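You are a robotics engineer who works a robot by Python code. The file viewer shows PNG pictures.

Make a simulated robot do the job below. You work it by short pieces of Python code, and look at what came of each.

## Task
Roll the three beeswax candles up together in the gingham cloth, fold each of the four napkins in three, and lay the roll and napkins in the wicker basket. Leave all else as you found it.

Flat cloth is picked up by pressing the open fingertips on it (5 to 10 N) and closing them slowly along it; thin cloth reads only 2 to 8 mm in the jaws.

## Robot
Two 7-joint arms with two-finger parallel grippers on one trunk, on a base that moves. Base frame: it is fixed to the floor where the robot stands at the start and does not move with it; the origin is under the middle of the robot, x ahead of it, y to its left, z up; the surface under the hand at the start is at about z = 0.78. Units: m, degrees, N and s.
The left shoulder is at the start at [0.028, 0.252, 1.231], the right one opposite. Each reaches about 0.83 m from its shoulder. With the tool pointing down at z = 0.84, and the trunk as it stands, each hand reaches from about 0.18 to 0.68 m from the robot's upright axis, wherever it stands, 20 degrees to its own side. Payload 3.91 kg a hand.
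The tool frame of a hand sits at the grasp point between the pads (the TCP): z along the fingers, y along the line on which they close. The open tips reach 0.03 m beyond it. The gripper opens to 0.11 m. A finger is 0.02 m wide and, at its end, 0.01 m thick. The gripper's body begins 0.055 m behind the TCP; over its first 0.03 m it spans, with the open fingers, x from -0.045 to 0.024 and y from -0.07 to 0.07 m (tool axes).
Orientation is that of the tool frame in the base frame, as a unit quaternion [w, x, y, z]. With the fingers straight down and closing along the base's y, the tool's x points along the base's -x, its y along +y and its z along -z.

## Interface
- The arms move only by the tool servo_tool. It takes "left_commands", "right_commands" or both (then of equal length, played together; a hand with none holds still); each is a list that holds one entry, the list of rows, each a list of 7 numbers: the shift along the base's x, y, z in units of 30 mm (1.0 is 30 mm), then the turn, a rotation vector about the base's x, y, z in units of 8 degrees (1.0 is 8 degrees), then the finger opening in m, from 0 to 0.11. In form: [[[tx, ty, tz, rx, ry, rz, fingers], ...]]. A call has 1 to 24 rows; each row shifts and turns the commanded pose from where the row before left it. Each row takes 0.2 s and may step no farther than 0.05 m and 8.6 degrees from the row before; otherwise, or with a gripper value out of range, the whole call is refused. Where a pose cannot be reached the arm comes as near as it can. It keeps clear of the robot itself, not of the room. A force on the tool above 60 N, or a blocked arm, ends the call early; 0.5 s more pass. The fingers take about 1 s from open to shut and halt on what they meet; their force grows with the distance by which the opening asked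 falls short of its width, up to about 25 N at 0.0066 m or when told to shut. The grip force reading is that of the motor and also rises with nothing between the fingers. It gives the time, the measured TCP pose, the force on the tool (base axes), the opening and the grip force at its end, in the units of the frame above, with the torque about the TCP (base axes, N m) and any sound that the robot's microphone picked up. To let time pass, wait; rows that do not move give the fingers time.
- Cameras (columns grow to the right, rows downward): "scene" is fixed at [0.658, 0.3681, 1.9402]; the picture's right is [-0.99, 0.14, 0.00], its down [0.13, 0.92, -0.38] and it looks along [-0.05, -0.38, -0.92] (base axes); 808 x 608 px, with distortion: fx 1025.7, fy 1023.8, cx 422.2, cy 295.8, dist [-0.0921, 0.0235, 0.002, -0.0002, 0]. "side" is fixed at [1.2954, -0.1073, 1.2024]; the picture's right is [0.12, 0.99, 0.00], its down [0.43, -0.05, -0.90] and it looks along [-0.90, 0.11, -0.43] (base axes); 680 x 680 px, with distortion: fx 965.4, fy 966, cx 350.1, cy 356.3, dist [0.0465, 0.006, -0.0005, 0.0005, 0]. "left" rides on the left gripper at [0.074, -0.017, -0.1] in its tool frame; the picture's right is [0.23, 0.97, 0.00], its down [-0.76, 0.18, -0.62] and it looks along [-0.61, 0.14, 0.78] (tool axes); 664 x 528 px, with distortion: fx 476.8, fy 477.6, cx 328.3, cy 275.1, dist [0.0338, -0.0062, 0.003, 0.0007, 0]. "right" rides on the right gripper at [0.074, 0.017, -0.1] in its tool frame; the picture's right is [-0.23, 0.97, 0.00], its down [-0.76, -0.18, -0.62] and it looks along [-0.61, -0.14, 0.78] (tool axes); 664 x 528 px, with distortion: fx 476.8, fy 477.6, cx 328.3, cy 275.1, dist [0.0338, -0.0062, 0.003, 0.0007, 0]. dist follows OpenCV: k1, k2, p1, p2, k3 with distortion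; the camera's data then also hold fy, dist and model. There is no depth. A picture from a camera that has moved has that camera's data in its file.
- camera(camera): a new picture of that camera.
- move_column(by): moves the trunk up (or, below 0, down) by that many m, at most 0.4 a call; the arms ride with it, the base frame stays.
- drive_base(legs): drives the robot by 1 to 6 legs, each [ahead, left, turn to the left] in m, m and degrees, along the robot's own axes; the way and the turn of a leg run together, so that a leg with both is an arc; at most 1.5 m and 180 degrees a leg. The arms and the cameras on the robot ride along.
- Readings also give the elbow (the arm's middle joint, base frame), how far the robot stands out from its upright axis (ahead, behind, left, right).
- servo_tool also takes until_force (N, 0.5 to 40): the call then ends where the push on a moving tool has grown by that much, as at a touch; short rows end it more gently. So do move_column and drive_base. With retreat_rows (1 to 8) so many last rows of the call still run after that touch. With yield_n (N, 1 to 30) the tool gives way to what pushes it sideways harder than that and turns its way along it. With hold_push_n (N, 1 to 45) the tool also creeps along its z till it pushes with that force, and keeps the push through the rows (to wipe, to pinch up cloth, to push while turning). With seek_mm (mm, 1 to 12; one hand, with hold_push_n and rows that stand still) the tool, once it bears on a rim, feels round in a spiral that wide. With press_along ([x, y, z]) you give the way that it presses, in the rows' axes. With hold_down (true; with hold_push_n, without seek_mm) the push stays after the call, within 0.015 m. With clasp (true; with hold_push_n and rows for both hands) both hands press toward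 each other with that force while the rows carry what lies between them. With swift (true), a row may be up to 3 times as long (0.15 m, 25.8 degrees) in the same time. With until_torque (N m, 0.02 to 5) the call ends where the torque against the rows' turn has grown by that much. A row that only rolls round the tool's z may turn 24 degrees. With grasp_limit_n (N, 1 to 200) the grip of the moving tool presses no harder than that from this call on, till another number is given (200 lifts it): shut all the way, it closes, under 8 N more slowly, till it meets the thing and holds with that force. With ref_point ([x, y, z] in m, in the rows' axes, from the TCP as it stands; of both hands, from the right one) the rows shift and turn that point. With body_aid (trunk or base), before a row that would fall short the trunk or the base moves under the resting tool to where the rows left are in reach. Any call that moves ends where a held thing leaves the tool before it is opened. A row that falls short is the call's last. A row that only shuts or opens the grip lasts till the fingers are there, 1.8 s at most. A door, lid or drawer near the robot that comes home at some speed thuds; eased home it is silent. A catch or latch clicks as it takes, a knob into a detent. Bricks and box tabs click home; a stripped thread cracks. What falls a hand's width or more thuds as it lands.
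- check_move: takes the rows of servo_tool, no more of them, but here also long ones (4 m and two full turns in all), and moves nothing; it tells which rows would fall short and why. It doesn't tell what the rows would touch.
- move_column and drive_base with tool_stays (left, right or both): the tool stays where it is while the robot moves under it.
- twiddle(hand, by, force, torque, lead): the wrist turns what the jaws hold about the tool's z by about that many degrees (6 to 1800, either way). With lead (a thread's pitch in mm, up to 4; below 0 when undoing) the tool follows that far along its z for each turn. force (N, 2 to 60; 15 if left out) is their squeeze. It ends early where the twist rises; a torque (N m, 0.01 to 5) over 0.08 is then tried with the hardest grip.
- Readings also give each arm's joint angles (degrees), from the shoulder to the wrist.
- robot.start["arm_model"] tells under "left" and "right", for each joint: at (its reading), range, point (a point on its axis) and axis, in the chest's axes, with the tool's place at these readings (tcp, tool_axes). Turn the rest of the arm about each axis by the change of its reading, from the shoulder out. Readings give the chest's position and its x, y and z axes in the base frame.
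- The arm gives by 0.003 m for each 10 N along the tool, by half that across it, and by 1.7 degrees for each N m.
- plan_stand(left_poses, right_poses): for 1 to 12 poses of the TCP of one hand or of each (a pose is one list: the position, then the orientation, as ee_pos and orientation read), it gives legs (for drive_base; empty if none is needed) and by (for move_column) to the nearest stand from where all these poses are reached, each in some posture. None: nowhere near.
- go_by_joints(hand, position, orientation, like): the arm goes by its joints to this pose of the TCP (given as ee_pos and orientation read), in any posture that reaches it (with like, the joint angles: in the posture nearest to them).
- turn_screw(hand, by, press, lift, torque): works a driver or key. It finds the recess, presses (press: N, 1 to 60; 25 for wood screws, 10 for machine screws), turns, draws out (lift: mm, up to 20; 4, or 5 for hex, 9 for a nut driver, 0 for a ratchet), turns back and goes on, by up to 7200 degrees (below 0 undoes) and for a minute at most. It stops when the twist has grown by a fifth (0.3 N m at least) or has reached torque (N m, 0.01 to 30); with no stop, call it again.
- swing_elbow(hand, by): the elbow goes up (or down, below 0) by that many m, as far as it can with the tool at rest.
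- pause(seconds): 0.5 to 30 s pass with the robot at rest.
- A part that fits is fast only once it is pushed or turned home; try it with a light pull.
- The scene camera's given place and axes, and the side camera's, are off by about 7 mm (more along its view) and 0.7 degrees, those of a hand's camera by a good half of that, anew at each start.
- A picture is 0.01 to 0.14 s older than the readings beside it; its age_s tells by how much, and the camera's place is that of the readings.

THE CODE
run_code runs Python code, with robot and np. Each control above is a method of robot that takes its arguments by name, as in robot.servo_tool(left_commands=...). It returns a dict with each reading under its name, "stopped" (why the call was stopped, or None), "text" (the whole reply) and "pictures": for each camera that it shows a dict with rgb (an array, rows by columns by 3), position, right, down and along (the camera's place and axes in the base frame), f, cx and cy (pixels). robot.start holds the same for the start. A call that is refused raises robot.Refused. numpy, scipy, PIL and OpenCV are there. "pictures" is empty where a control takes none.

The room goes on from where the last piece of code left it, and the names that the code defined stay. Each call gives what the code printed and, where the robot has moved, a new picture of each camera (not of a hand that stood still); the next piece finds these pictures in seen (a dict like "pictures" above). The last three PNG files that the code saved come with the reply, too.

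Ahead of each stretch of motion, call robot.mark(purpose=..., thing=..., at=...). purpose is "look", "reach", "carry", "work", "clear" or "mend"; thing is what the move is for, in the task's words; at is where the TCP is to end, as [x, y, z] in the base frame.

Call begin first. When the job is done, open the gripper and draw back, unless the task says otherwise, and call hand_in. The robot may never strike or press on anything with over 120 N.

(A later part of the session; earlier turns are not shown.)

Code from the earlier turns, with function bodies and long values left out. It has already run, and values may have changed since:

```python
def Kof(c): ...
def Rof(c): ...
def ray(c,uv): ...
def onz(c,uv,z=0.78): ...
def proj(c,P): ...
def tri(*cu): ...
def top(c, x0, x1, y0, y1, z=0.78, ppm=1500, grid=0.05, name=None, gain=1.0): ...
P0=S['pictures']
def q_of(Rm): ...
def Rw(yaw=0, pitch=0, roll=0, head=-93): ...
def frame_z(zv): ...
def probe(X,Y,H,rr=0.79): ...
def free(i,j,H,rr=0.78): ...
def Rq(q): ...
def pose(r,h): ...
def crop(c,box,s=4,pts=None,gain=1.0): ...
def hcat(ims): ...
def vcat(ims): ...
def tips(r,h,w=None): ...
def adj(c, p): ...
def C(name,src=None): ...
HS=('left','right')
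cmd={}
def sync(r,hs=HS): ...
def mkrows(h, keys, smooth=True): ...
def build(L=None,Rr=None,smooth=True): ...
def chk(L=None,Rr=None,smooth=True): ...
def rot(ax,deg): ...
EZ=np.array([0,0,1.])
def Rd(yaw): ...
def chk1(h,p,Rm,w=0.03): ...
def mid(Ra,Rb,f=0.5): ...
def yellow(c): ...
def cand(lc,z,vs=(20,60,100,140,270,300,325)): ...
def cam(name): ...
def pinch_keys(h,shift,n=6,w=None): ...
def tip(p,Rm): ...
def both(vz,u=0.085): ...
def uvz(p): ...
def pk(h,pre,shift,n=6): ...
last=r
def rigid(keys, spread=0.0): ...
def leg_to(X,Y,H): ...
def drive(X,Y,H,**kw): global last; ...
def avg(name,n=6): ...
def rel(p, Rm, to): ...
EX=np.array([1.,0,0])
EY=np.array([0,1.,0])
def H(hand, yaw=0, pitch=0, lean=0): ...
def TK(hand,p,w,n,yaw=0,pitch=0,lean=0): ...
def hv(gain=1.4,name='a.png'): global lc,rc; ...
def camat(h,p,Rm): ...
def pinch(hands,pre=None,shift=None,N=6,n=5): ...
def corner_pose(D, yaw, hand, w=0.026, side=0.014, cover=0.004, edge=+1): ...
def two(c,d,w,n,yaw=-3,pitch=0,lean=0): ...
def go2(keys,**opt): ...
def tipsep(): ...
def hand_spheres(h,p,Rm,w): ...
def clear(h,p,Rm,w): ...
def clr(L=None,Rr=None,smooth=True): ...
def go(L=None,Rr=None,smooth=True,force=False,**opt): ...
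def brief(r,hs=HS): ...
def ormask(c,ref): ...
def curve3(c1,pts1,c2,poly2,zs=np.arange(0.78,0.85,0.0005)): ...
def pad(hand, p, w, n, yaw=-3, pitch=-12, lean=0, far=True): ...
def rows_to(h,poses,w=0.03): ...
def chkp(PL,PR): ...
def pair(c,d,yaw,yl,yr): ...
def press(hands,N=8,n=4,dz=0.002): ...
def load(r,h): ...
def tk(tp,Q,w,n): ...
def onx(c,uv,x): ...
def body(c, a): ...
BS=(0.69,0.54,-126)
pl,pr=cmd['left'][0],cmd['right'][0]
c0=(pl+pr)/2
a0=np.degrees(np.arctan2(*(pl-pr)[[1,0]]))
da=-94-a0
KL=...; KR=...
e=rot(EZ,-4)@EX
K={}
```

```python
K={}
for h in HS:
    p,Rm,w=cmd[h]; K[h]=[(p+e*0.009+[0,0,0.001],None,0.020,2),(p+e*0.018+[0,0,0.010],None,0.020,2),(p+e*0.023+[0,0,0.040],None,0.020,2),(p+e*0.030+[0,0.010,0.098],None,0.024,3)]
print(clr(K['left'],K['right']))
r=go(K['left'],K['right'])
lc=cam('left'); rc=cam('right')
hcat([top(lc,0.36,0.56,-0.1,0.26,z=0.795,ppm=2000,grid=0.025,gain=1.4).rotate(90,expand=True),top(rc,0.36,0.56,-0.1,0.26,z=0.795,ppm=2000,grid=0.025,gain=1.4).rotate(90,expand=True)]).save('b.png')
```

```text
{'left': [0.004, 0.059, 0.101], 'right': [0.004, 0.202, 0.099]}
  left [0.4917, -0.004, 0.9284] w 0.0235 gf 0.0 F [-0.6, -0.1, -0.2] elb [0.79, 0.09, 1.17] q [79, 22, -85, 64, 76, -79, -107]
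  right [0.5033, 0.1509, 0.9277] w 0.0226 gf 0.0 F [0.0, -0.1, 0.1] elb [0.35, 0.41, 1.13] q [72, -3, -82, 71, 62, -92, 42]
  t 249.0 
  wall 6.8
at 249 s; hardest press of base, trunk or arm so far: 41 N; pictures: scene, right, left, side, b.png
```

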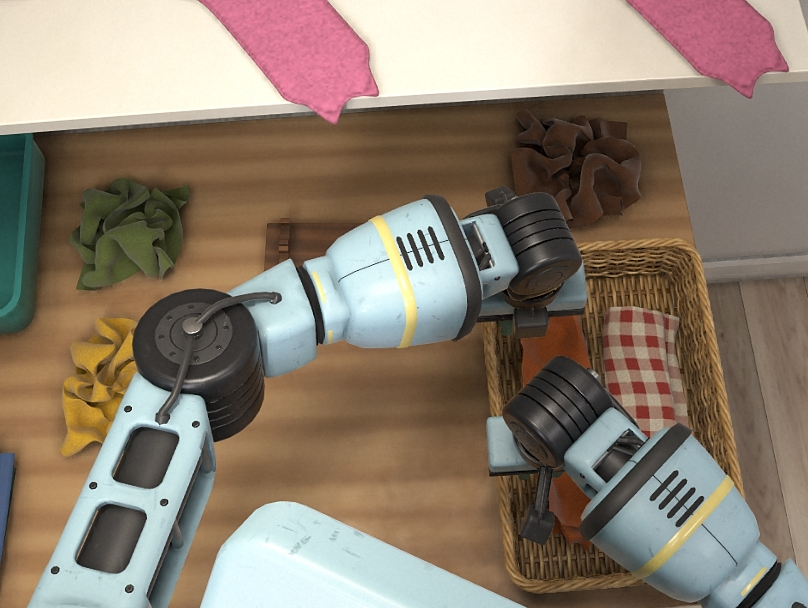

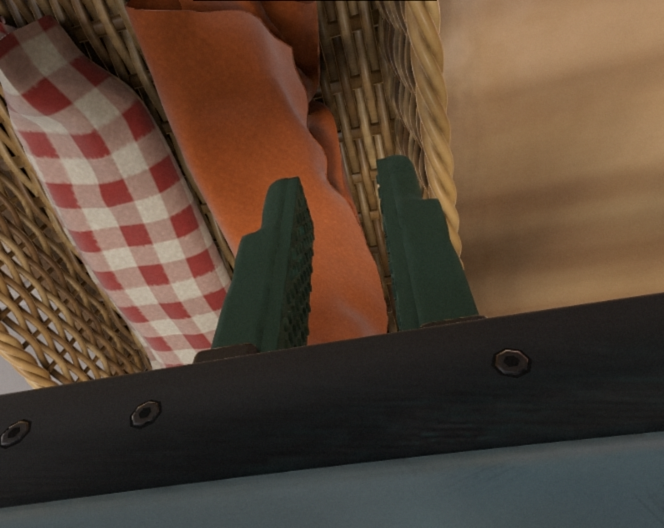

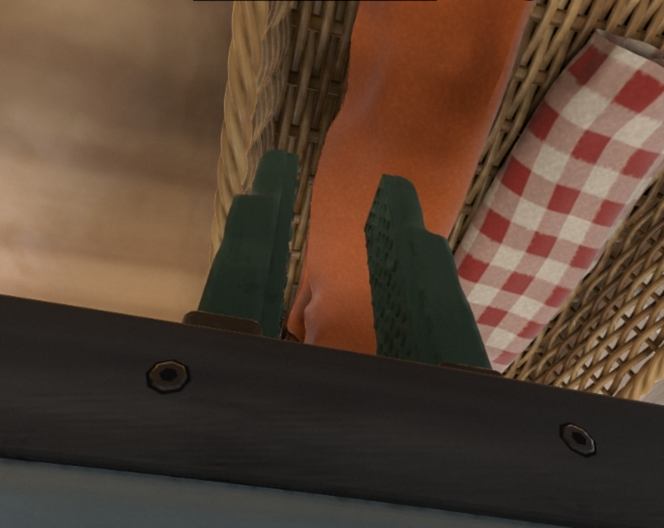

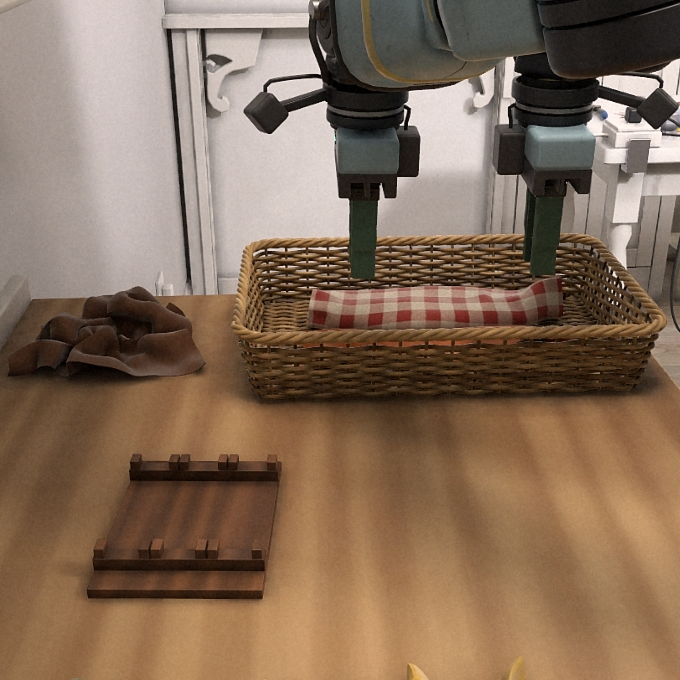

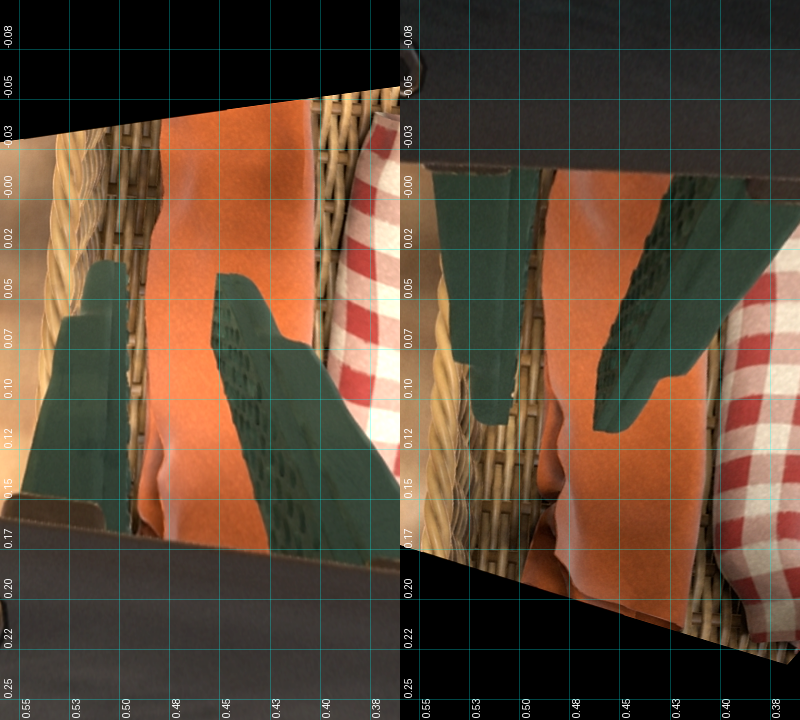

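```python
sc=avg('scene',8); sd=avg('side',8)
print(P0.keys())
s0=C('scene',P0); 
hcat([top(s0,0.25,0.55,-0.38,-0.08,z=0.785,ppm=2800,grid=0.025,gain=2.0),top(sc,0.25,0.55,-0.38,-0.08,z=0.785,ppm=2800,grid=0.025,gain=2.0)]).save('b.png')
crop(sd,(0,270,240,400),6,None,1.8).save('c.png')
hcat([top(sc,0.83,1.07,-0.14,0.08,z=0.785,ppm=3300,grid=0.025,gain=1.2),top(s0,0.83,1.07,-0.14,0.08,z=0.785,ppm=3300,grid=0.025,gain=1.2)]).save('a.png')
```

```text
dict_keys(['scene', 'right', 'left', 'side'])
at 249 s; hardest press of base, trunk or arm so far: 41 N; pictures: b.png, c.png, a.png
```

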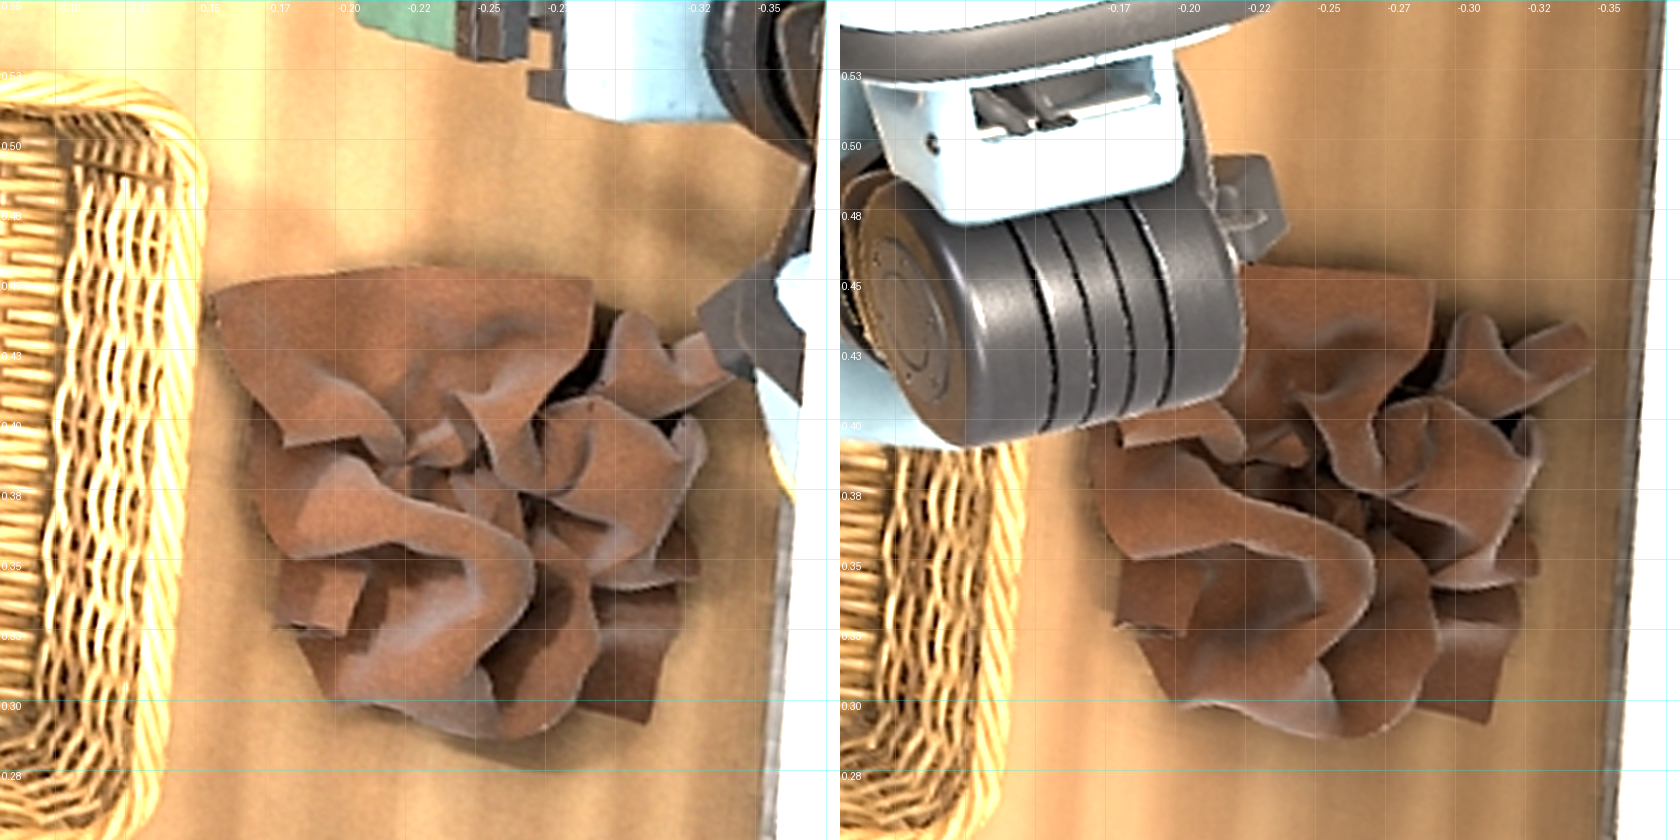

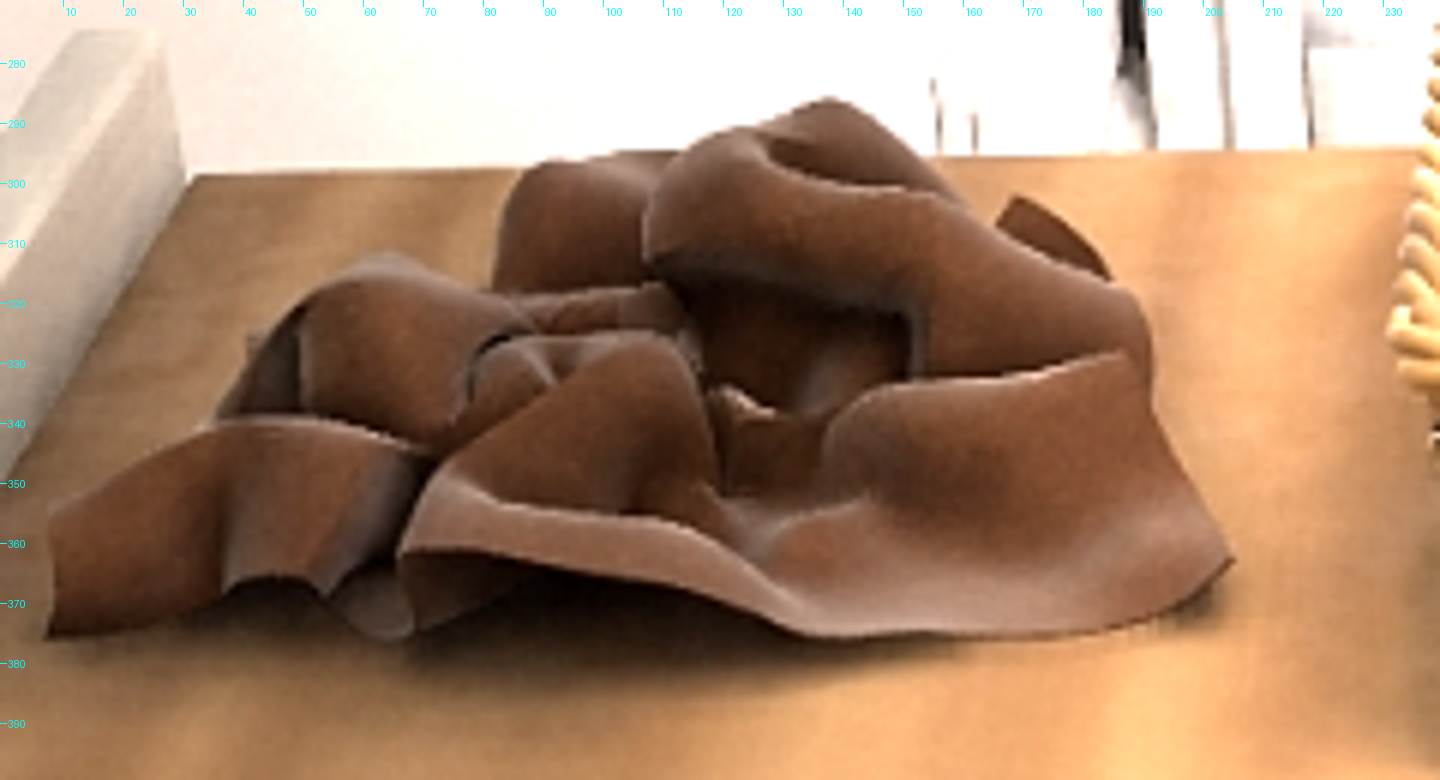

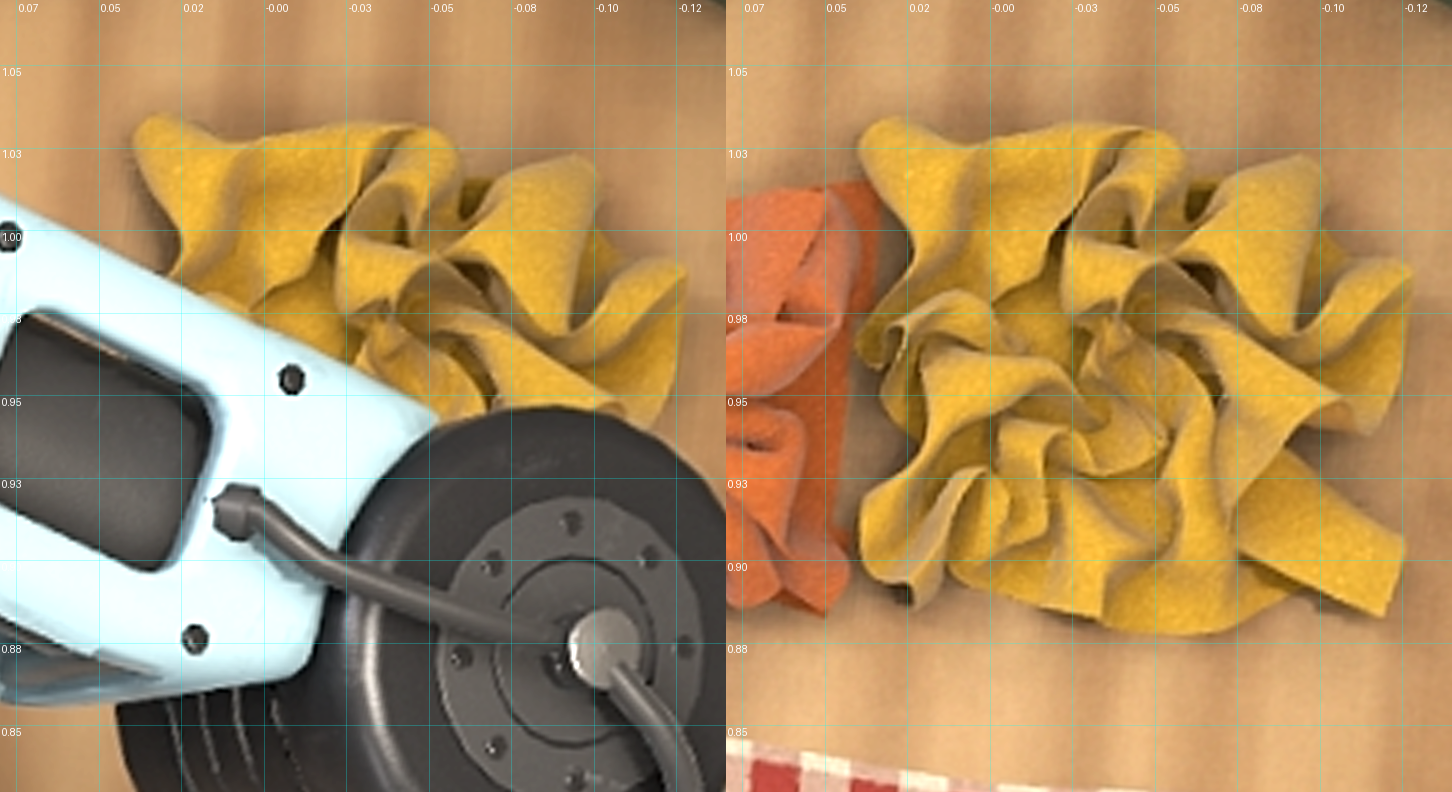

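```python
sd0=sd
uv=proj(s0,np.array([[0.4435,-0.1545,0.785],[0.392,-0.181,0.785],[0.455,-0.225,0.785]])); print(uv)
print('corner',tri((s0,uv[0]),(sd,(205,363))))
print('E2 top',tri((s0,uv[1]),(sd,(187,328))))
print('E1',tri((s0,uv[2]),(sd,(135,375))))
x0,y0,h0=last['robot x, y, heading']
P=np.array([0.433,-0.168,0.812]); Rm=H('left',20)
print('clear',clear('left',P,Rm,0.03))
print(chkp([(np.array([0.48,-0.04,0.92]),H('left',-40)),(P,Rm)],None))
for to in ((0.66,0.54,-145),(0.64,0.54,-145),(0.64,0.54,-150),(0.62,0.54,-140),(0.63,0.53,-140)):
    q=rel(P,Rm,to); print(to,q[0].round(3),chkp([(np.array([0.55,-0.0,0.92]),H('left',-30)),q],None)[:130])
```

```text
[[534.76536334 242.4541238 ]
 [571.08628109 218.64158887]
 [515.87022498 194.04901835]]
corner (array([ 0.44573725, -0.14841679,  0.79531725]), [0.0013, 0.0013])
E2 top (array([ 0.398757  , -0.16610338,  0.8126477 ]), [0.0016, 0.0016])
E1 (array([ 0.45728107, -0.21627661,  0.79343022]), [0.0039, 0.0039])
clear (np.float64(0.002096129236667011), np.float64(0.11800000000000005), np.float64(0.08499999999999998))
left hand would fall short: row 2 (row 2: the arm is stretched; short by 0.145 m and 50.0 degrees; the last pose is in reach with the trunk moved by -0.25 m; with body_aid the robot looks for a place from which the rows are in reach)
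(0.66, 0.54, -145) [ 0.711 -0.202  0.812] left hand would fall short: row 2 (row 2: the arm is stretched; short by 0.051 m and 13.0 degrees; the last pose is in reach with 
(0.64, 0.54, -145) [ 0.73  -0.196  0.812] left hand would fall short: row 2 (row 2: the arm is stretched; short by 0.035 m and 9.0 degrees; the last pose is in reach with t
(0.64, 0.54, -150) [ 0.794 -0.19   0.812] left hand would fall short: row 2 (row 2: the arm is stretched; short by 0.004 m and 1.0 degrees; the last pose is in reach with t
(0.62, 0.54, -140) [ 0.685 -0.191  0.812] left hand would fall short: row 2 (row 2: the arm is stretched; short by 0.047 m and 12.0 degrees; the last pose is in reach with 
(0.63, 0.53, -140) [ 0.672 -0.184  0.812] left hand would fall short: row 2 (row 2: the arm is stretched; short by 0.043 m and 11.0 degrees; the last pose is in reach with
at 249 s; hardest press of base, trunk or arm so far: 41 N; pictures: scene, side
```

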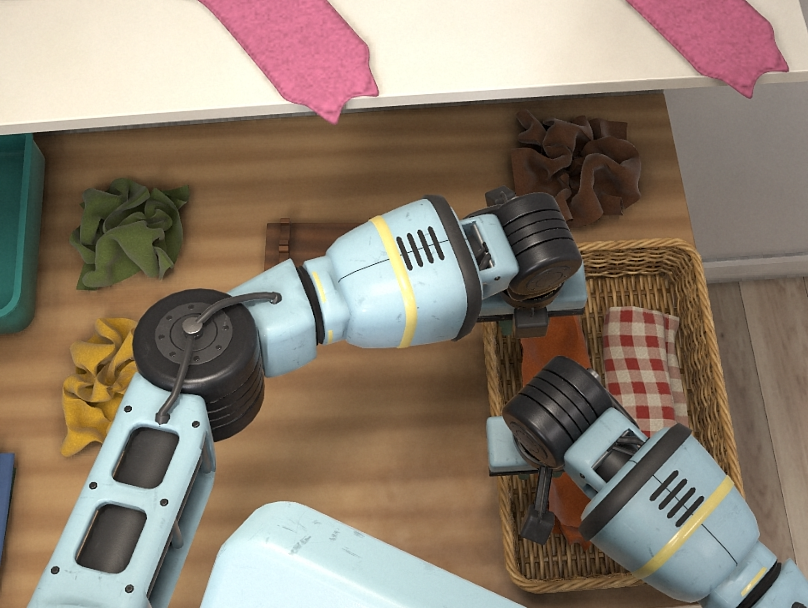

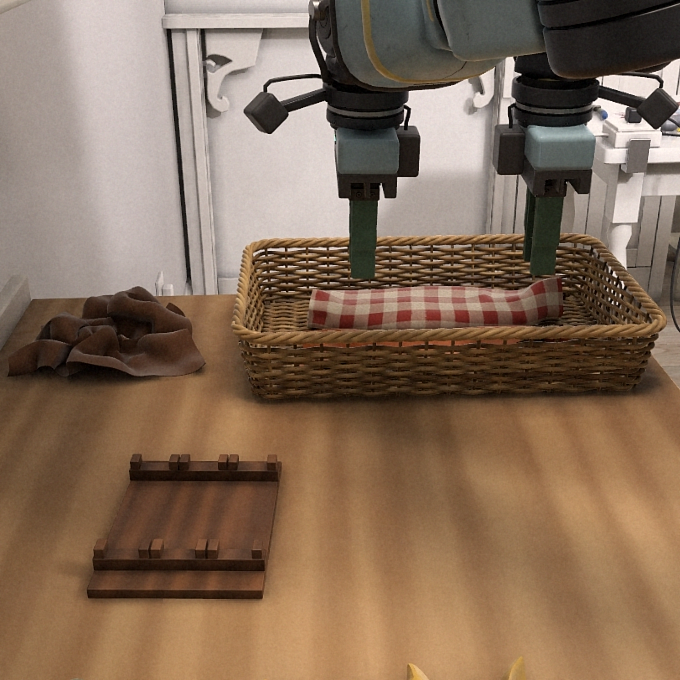

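```python
crop(s0,(50,295,210,465),7,None,1.15).save('a.png')
crop(sd,(380,630,560,680),6,None,1.3).save('c.png')
crop(s0,(60,165,210,300),7,None,1.9).save('b.png')
print(proj(sd,np.array([[0.885,0.025,0.80],[0.883,-0.117,0.79],[0.9,-0.03,0.82]])))
```

```text
[[495.11341403 672.65857713]
 [246.37739512 705.38626993]
 [405.41412693 672.83990816]]
at 249 s; hardest press of base, trunk or arm so far: 41 N; pictures: a.png, c.png, b.png
```

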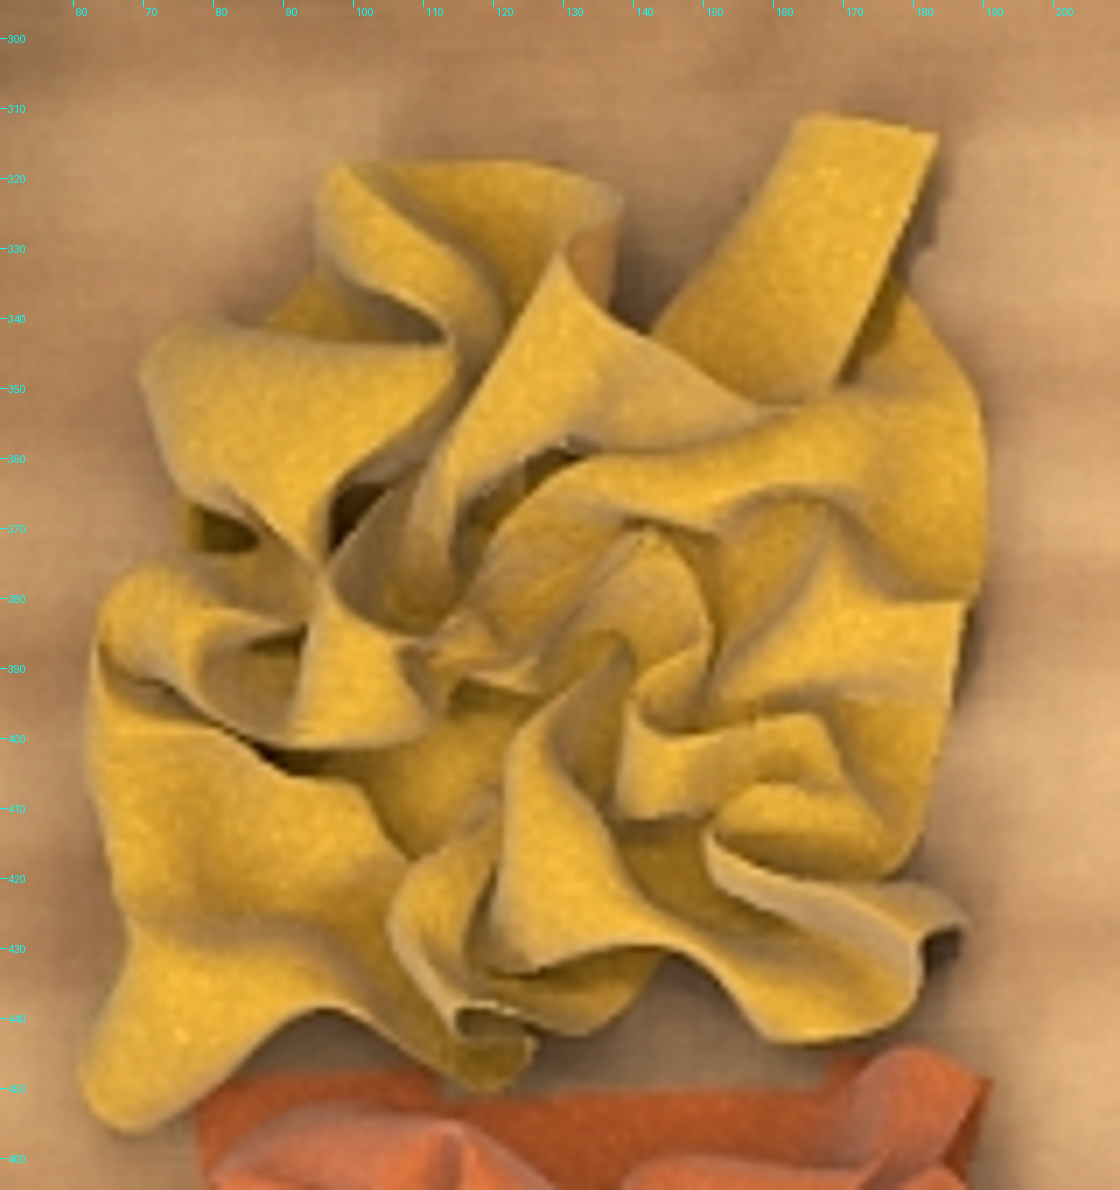

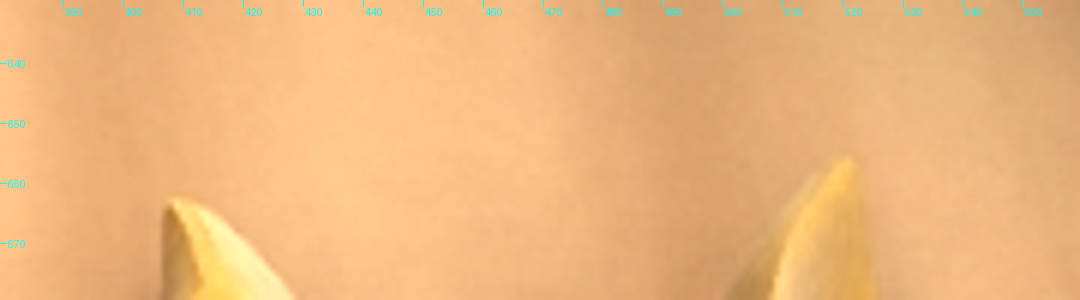

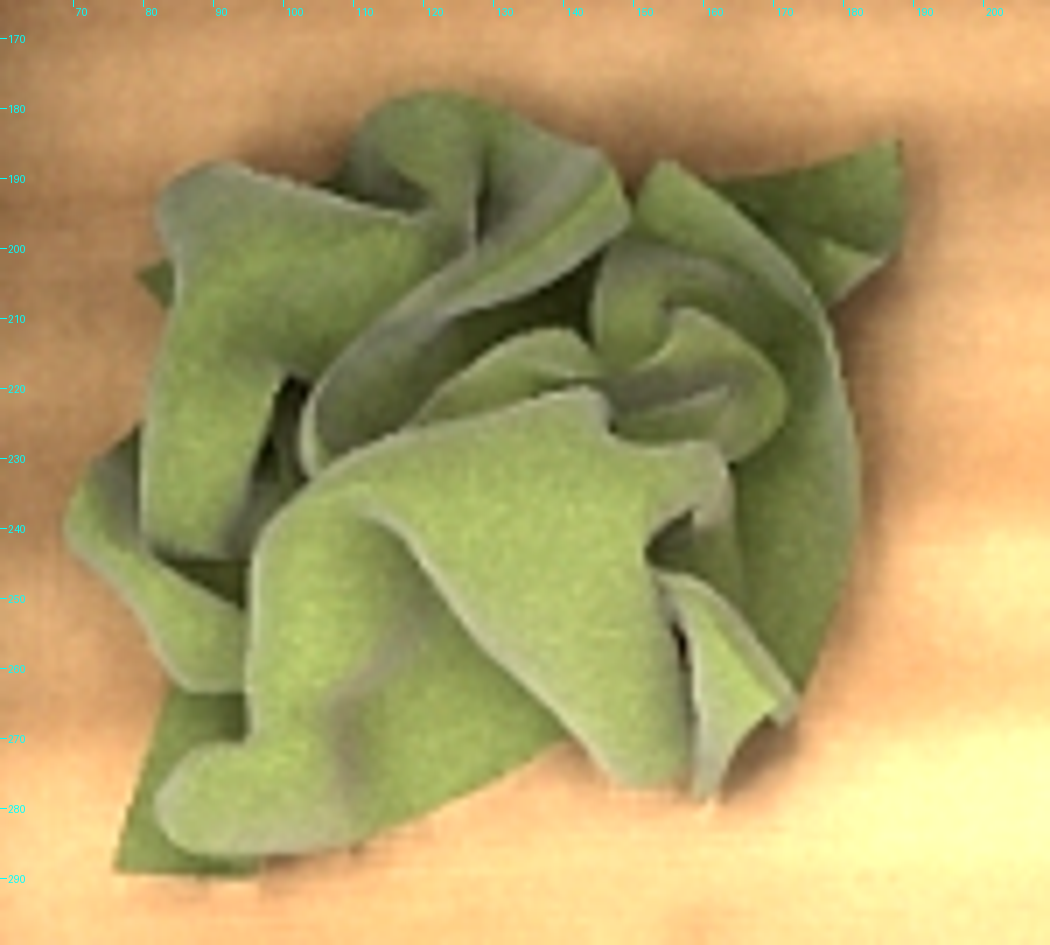

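```python
WS=(0.733,0.538,-90.5)
def at_stand(p,Rm,stand=None):
    # pose to hold now so that it becomes (p,Rm) at the given stand
    return rel(p,Rm,WS if stand is None else stand)
pk=at_stand([0.615,0.125,0.985],H('right',0,0,35)); print(pk[0])
KL=[(np.array([0.62,0.02,0.925]),H('left',-100),0.03,4),(np.array([0.80,-0.02,0.905]),H('left',-110),0.03,4),(np.array([0.880,-0.098,0.885]),H('left',-114),0.032,4)]
KR=[(pk[0],pk[1],0.04,12)]
print(clr(KL,KR)); chk(KL,KR)
```

```text
[0.35641036 0.27143817 0.985     ]
{'left': [0.029, 0.048, 0.158], 'right': [0.04, 0.219, 0.203]}
WARN left_commands 12 0.0521 2.5
check: every row is in reach
at 249 s; hardest press of base, trunk or arm so far: 41 N; pictures: scene, side
```

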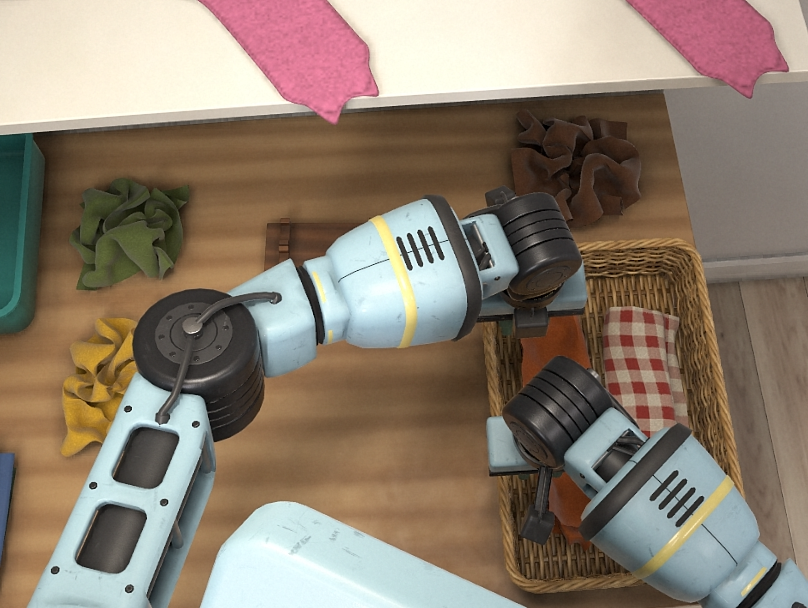

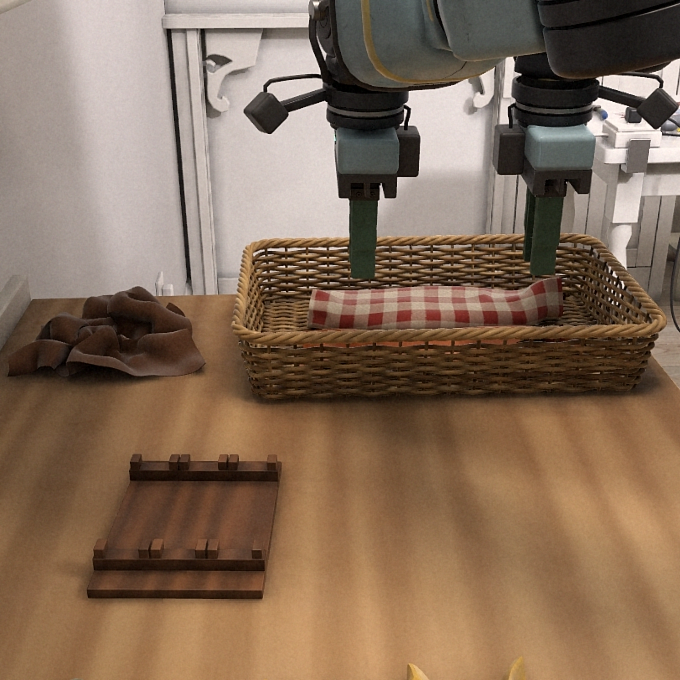

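```python
robot.mark(purpose="reach",thing="yellow napkin: corner",at=[0.885,-0.105,0.812])
KL=[(np.array([0.62,0.02,0.925]),H('left',-100),0.03,4),(np.array([0.80,-0.02,0.905]),H('left',-110),0.03,5),(np.array([0.880,-0.098,0.880]),H('left',-114),0.032,4)]
KR=[(pk[0],pk[1],0.04,13)]
r=go(KL,KR)
lc=cam('left'); lc_y0=lc
crop(lc,(150,0,560,330),2.8,None,1.3).save('a.png')
top(lc,0.83,1.0,-0.16,0.0,z=0.79,ppm=5000,grid=0.02,gain=1.3,name='b.png')
```

```text
off left [-0.9 -0.5  1.9] 0.4
  left [0.8791, -0.0985, 0.8819] w 0.0305 gf 0.0 F [-0.8, 0.1, -0.2] elb [1.07, 0.11, 1.2] q [70, 70, -87, 81, 84, -66, -156]
  right [0.3561, 0.2717, 0.9858] w 0.0405 gf 0.0 F [-0.1, -0.8, -1.1] elb [0.18, 0.63, 1.14] q [65, 45, -70, 106, 89, -64, -38]
  t 252.7 
  wall 2.9
at 253 s; hardest press of base, trunk or arm so far: 41 N; pictures: scene, right, left, side, a.png, b.png
```

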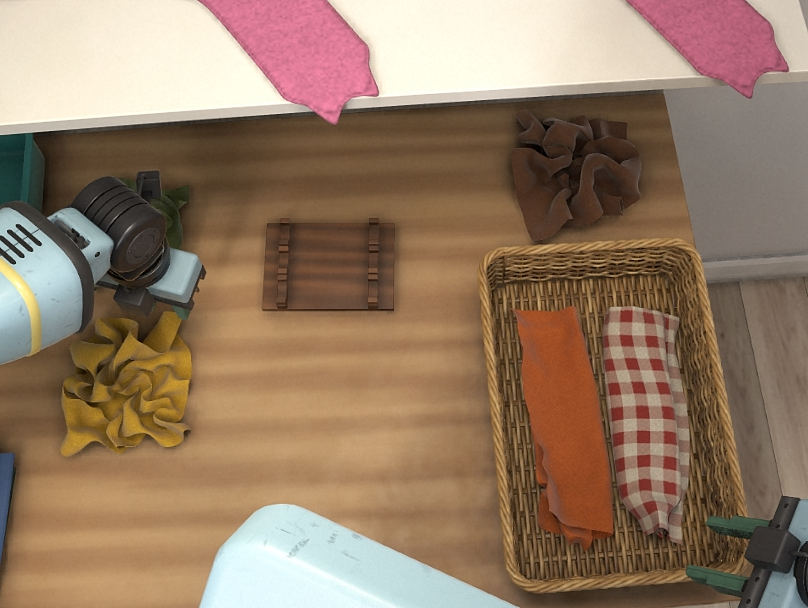

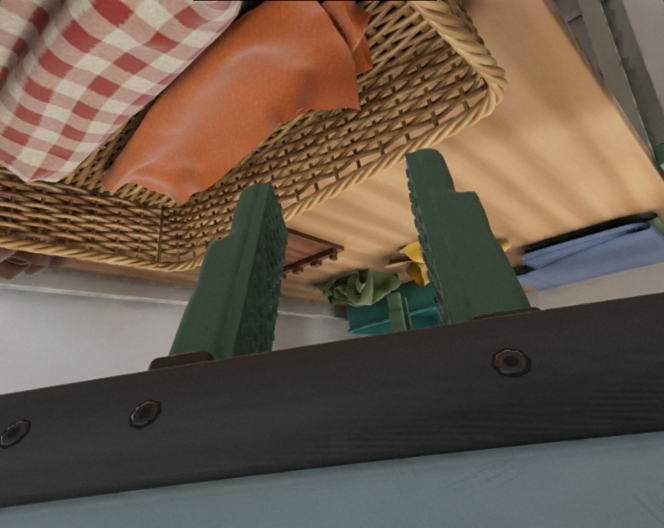

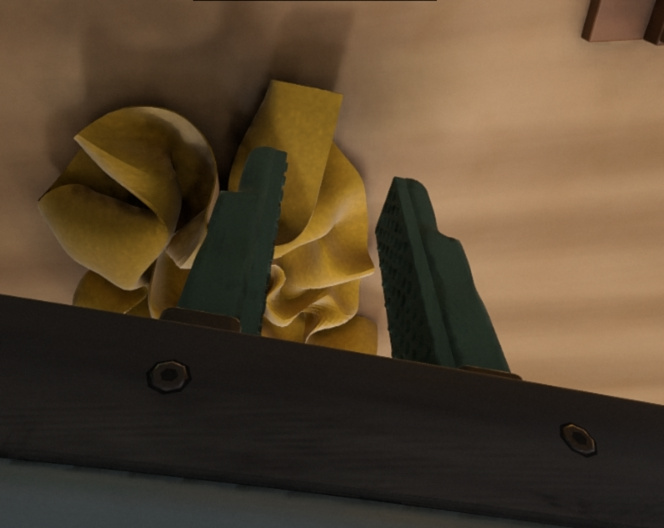

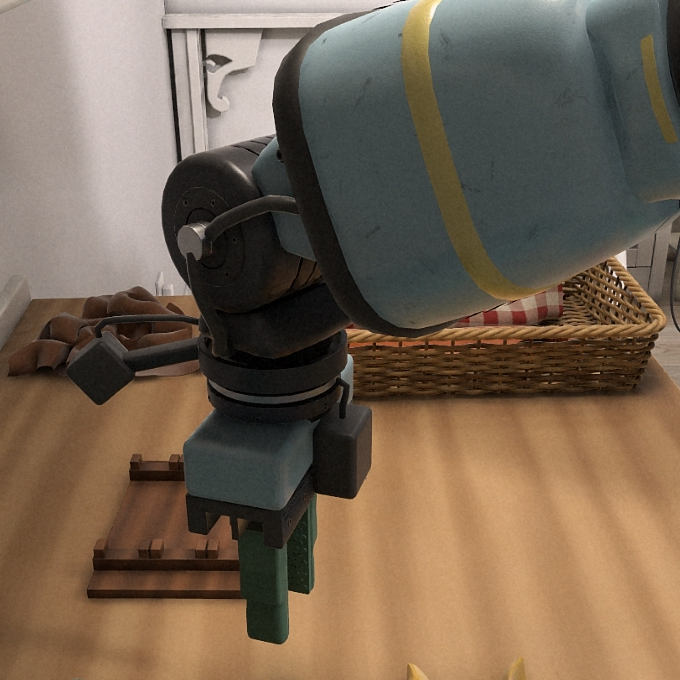

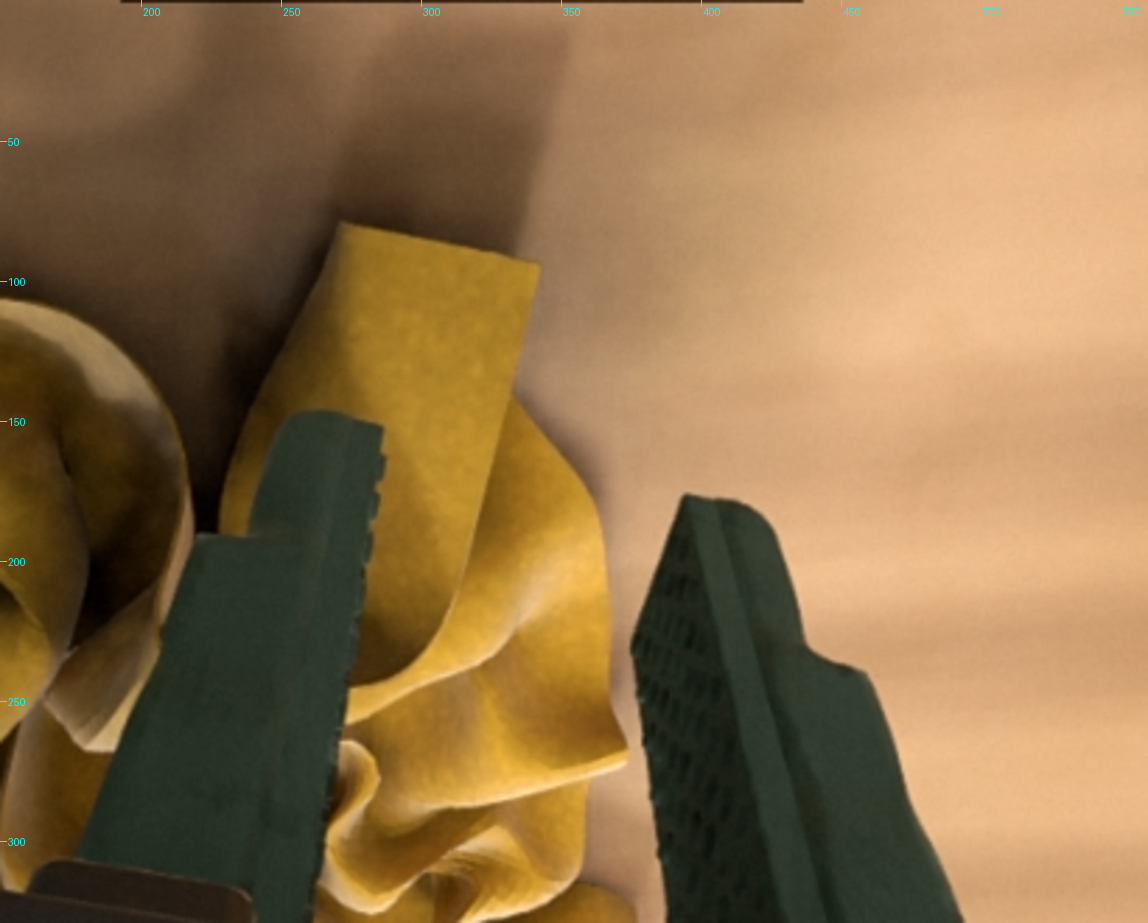

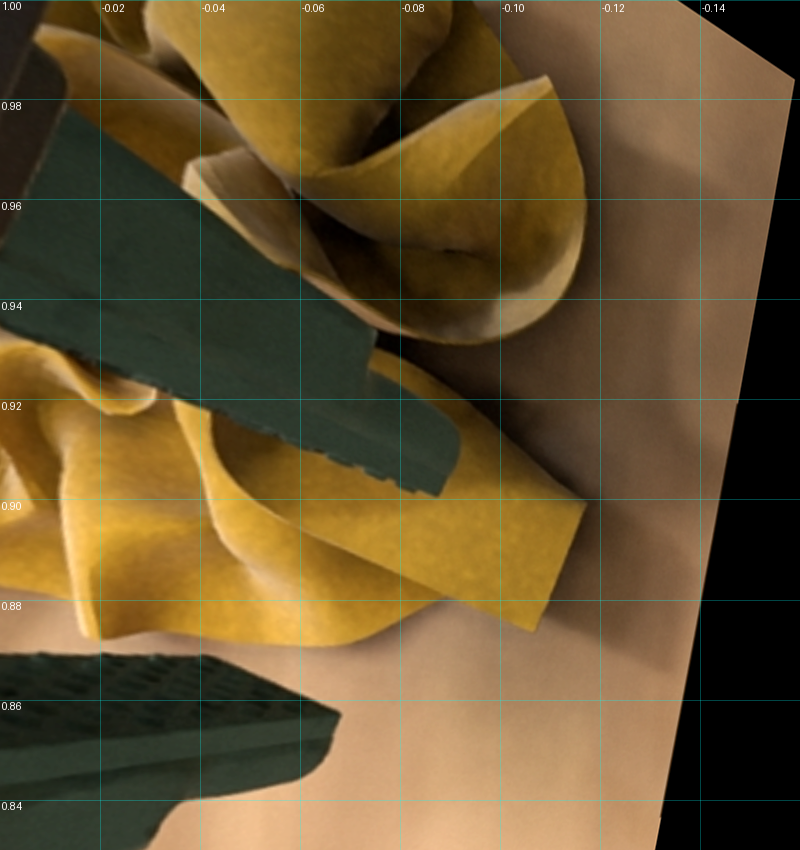

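```python
print(tri((s0,(183,313.5)),(lc,(342,94)))); print(tri((s0,(164,311)),(lc,(271,78)))); print(tri((s0,(178.5,335)),(lc,(333,142))))
curve3(s0,[(180,321),(176,331),(172,341),(168,350)],lc,[(342,94),(333,135),(322,180),(312,215),(303,232),(290,241)])
```

```text
(array([ 0.87625584, -0.11130111,  0.80606009]), [0.0031, 0.0031])
(array([ 0.9004967 , -0.11990341,  0.79957496]), [0.0028, 0.0028])
(array([ 0.8843257 , -0.08926333,  0.79414269]), [0.0041, 0.0041])
(180, 321) [ 0.8809 -0.0965  0.8185] 0.1
(176, 331) [ 0.8862 -0.0845  0.8185] 0.0
(172, 341) [ 0.8916 -0.0729  0.818 ] 0.3
(168, 350) [ 0.8974 -0.0635  0.815 ] 0.2
at 253 s; hardest press of base, trunk or arm so far: 41 N; pictures: none, as the robot has not moved
```

```python
Cn=onz(lc,(342,94),0.808); Fe=onz(lc,(271,78),0.797); print(Cn,Fe)
yaw=-110; e_out=rot(EZ,yaw)@(-EY); e_run=rot(EZ,yaw)@(-EX)
w=0.032; ip=np.r_[Fe[:2],0]+0.011*e_run+0.006*e_out
Rm=H('left',yaw,10); ax=-Rm[:,1]*np.sign(Rm[:,1]@(-e_out))   # from inner to outer finger
print(ip,ax)
def tipc(ip,z,w): return np.r_[ip[:2],z]+ax*w/2
KL=[TK('left',tipc(ip,0.815,w),w,2,yaw,10),TK('left',tipc(ip,0.7865,w),w,3,yaw,10)]
r=go(KL)
lc=cam('left'); crop(lc,(150,0,560,330),2.8,None,1.3).save('a.png')
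```

```text
[ 0.873137   -0.11269756  0.808     ] [ 0.89812646 -0.11954642  0.797     ]
[ 0.89625052 -0.10715768  0.        ] [-0.92541658  0.33682409  0.17364818]
  off left [-1.4 -0.3  1.6] 0.4
  left [0.8849, -0.1039, 0.8204] w 0.0305 gf 0.0 F [-0.8, -0.4, 0.0] elb [1.05, 0.11, 1.17] q [60, 65, -84, 67, 98, -56, -169]
  t 254.1 
  wall 1.7
at 254 s; hardest press of base, trunk or arm so far: 41 N; pictures: scene, left, side, a.png
```

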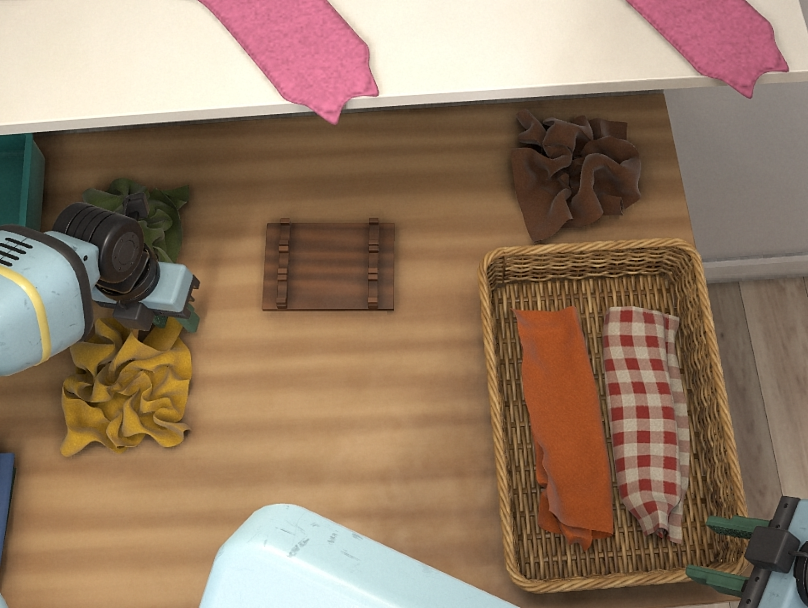

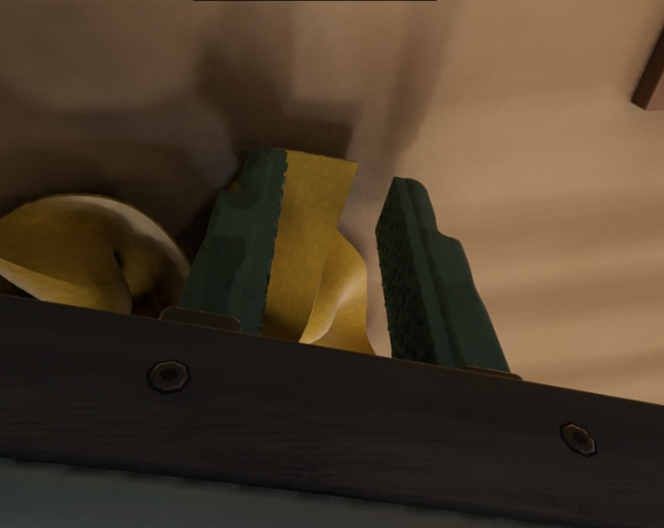

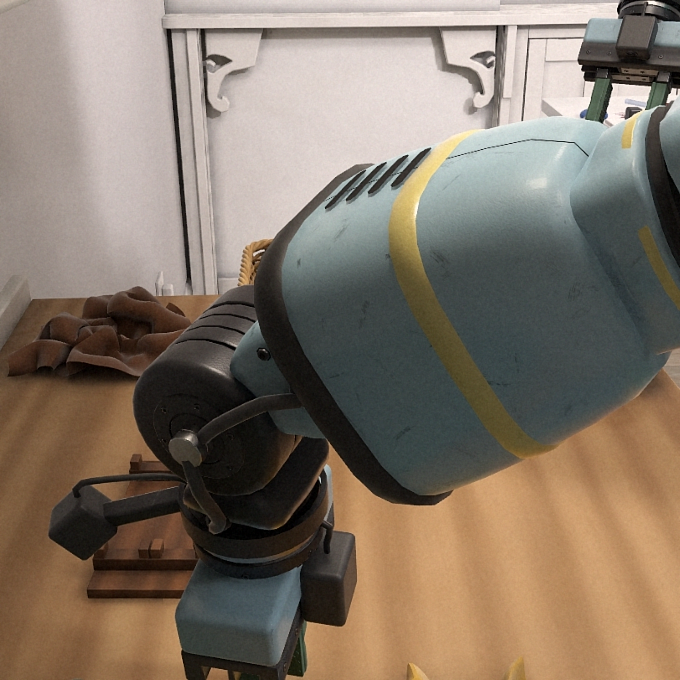

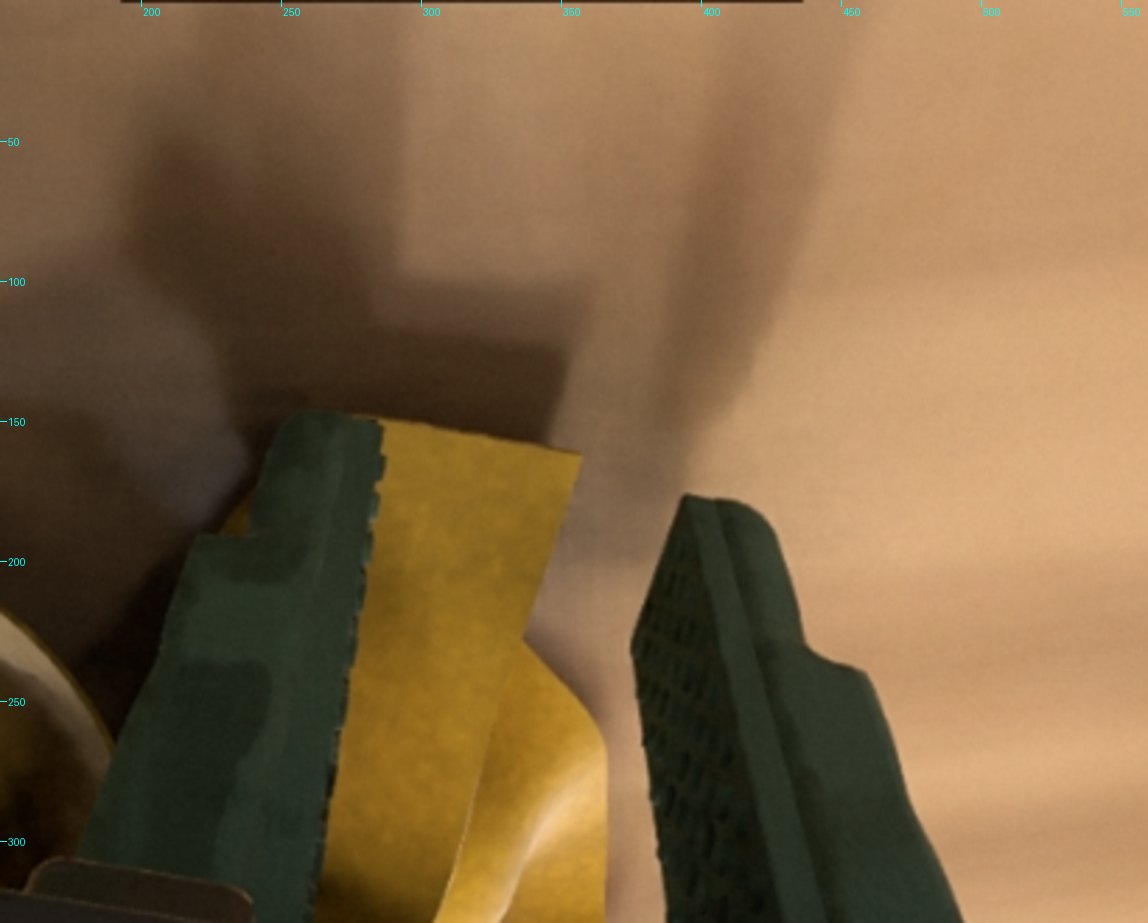

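```python
sc=avg('scene',4); crop(sc,(140,290,220,360),10,None,1.3).save('b.png')
# light direction from the first picture: corner and its shadow
sh0=onz(lc_y0,(352,8),0.781); print('shadow0',sh0,'corner0',Cn)
for px in ((352,124),(361,102)): print(px,onz(lc,px,0.781))
for z in (0.785,0.79,0.795,0.80): print(z,onz(lc,(357,162),z))
```

```text
shadow0 [ 0.86536779 -0.13359889  0.781     ] corner0 [ 0.873137   -0.11269756  0.808     ]
(352, 124) [ 0.87126035 -0.11819901  0.781     ]
(361, 102) [ 0.86817445 -0.12421684  0.781     ]
0.785 [ 0.87132866 -0.10788169  0.785     ]
0.79 [ 0.87221436 -0.11066448  0.79      ]
0.795 [ 0.87310005 -0.11344727  0.795     ]
0.8 [ 0.87398575 -0.11623006  0.8       ]
at 254 s; hardest press of base, trunk or arm so far: 41 N; pictures: b.png
```

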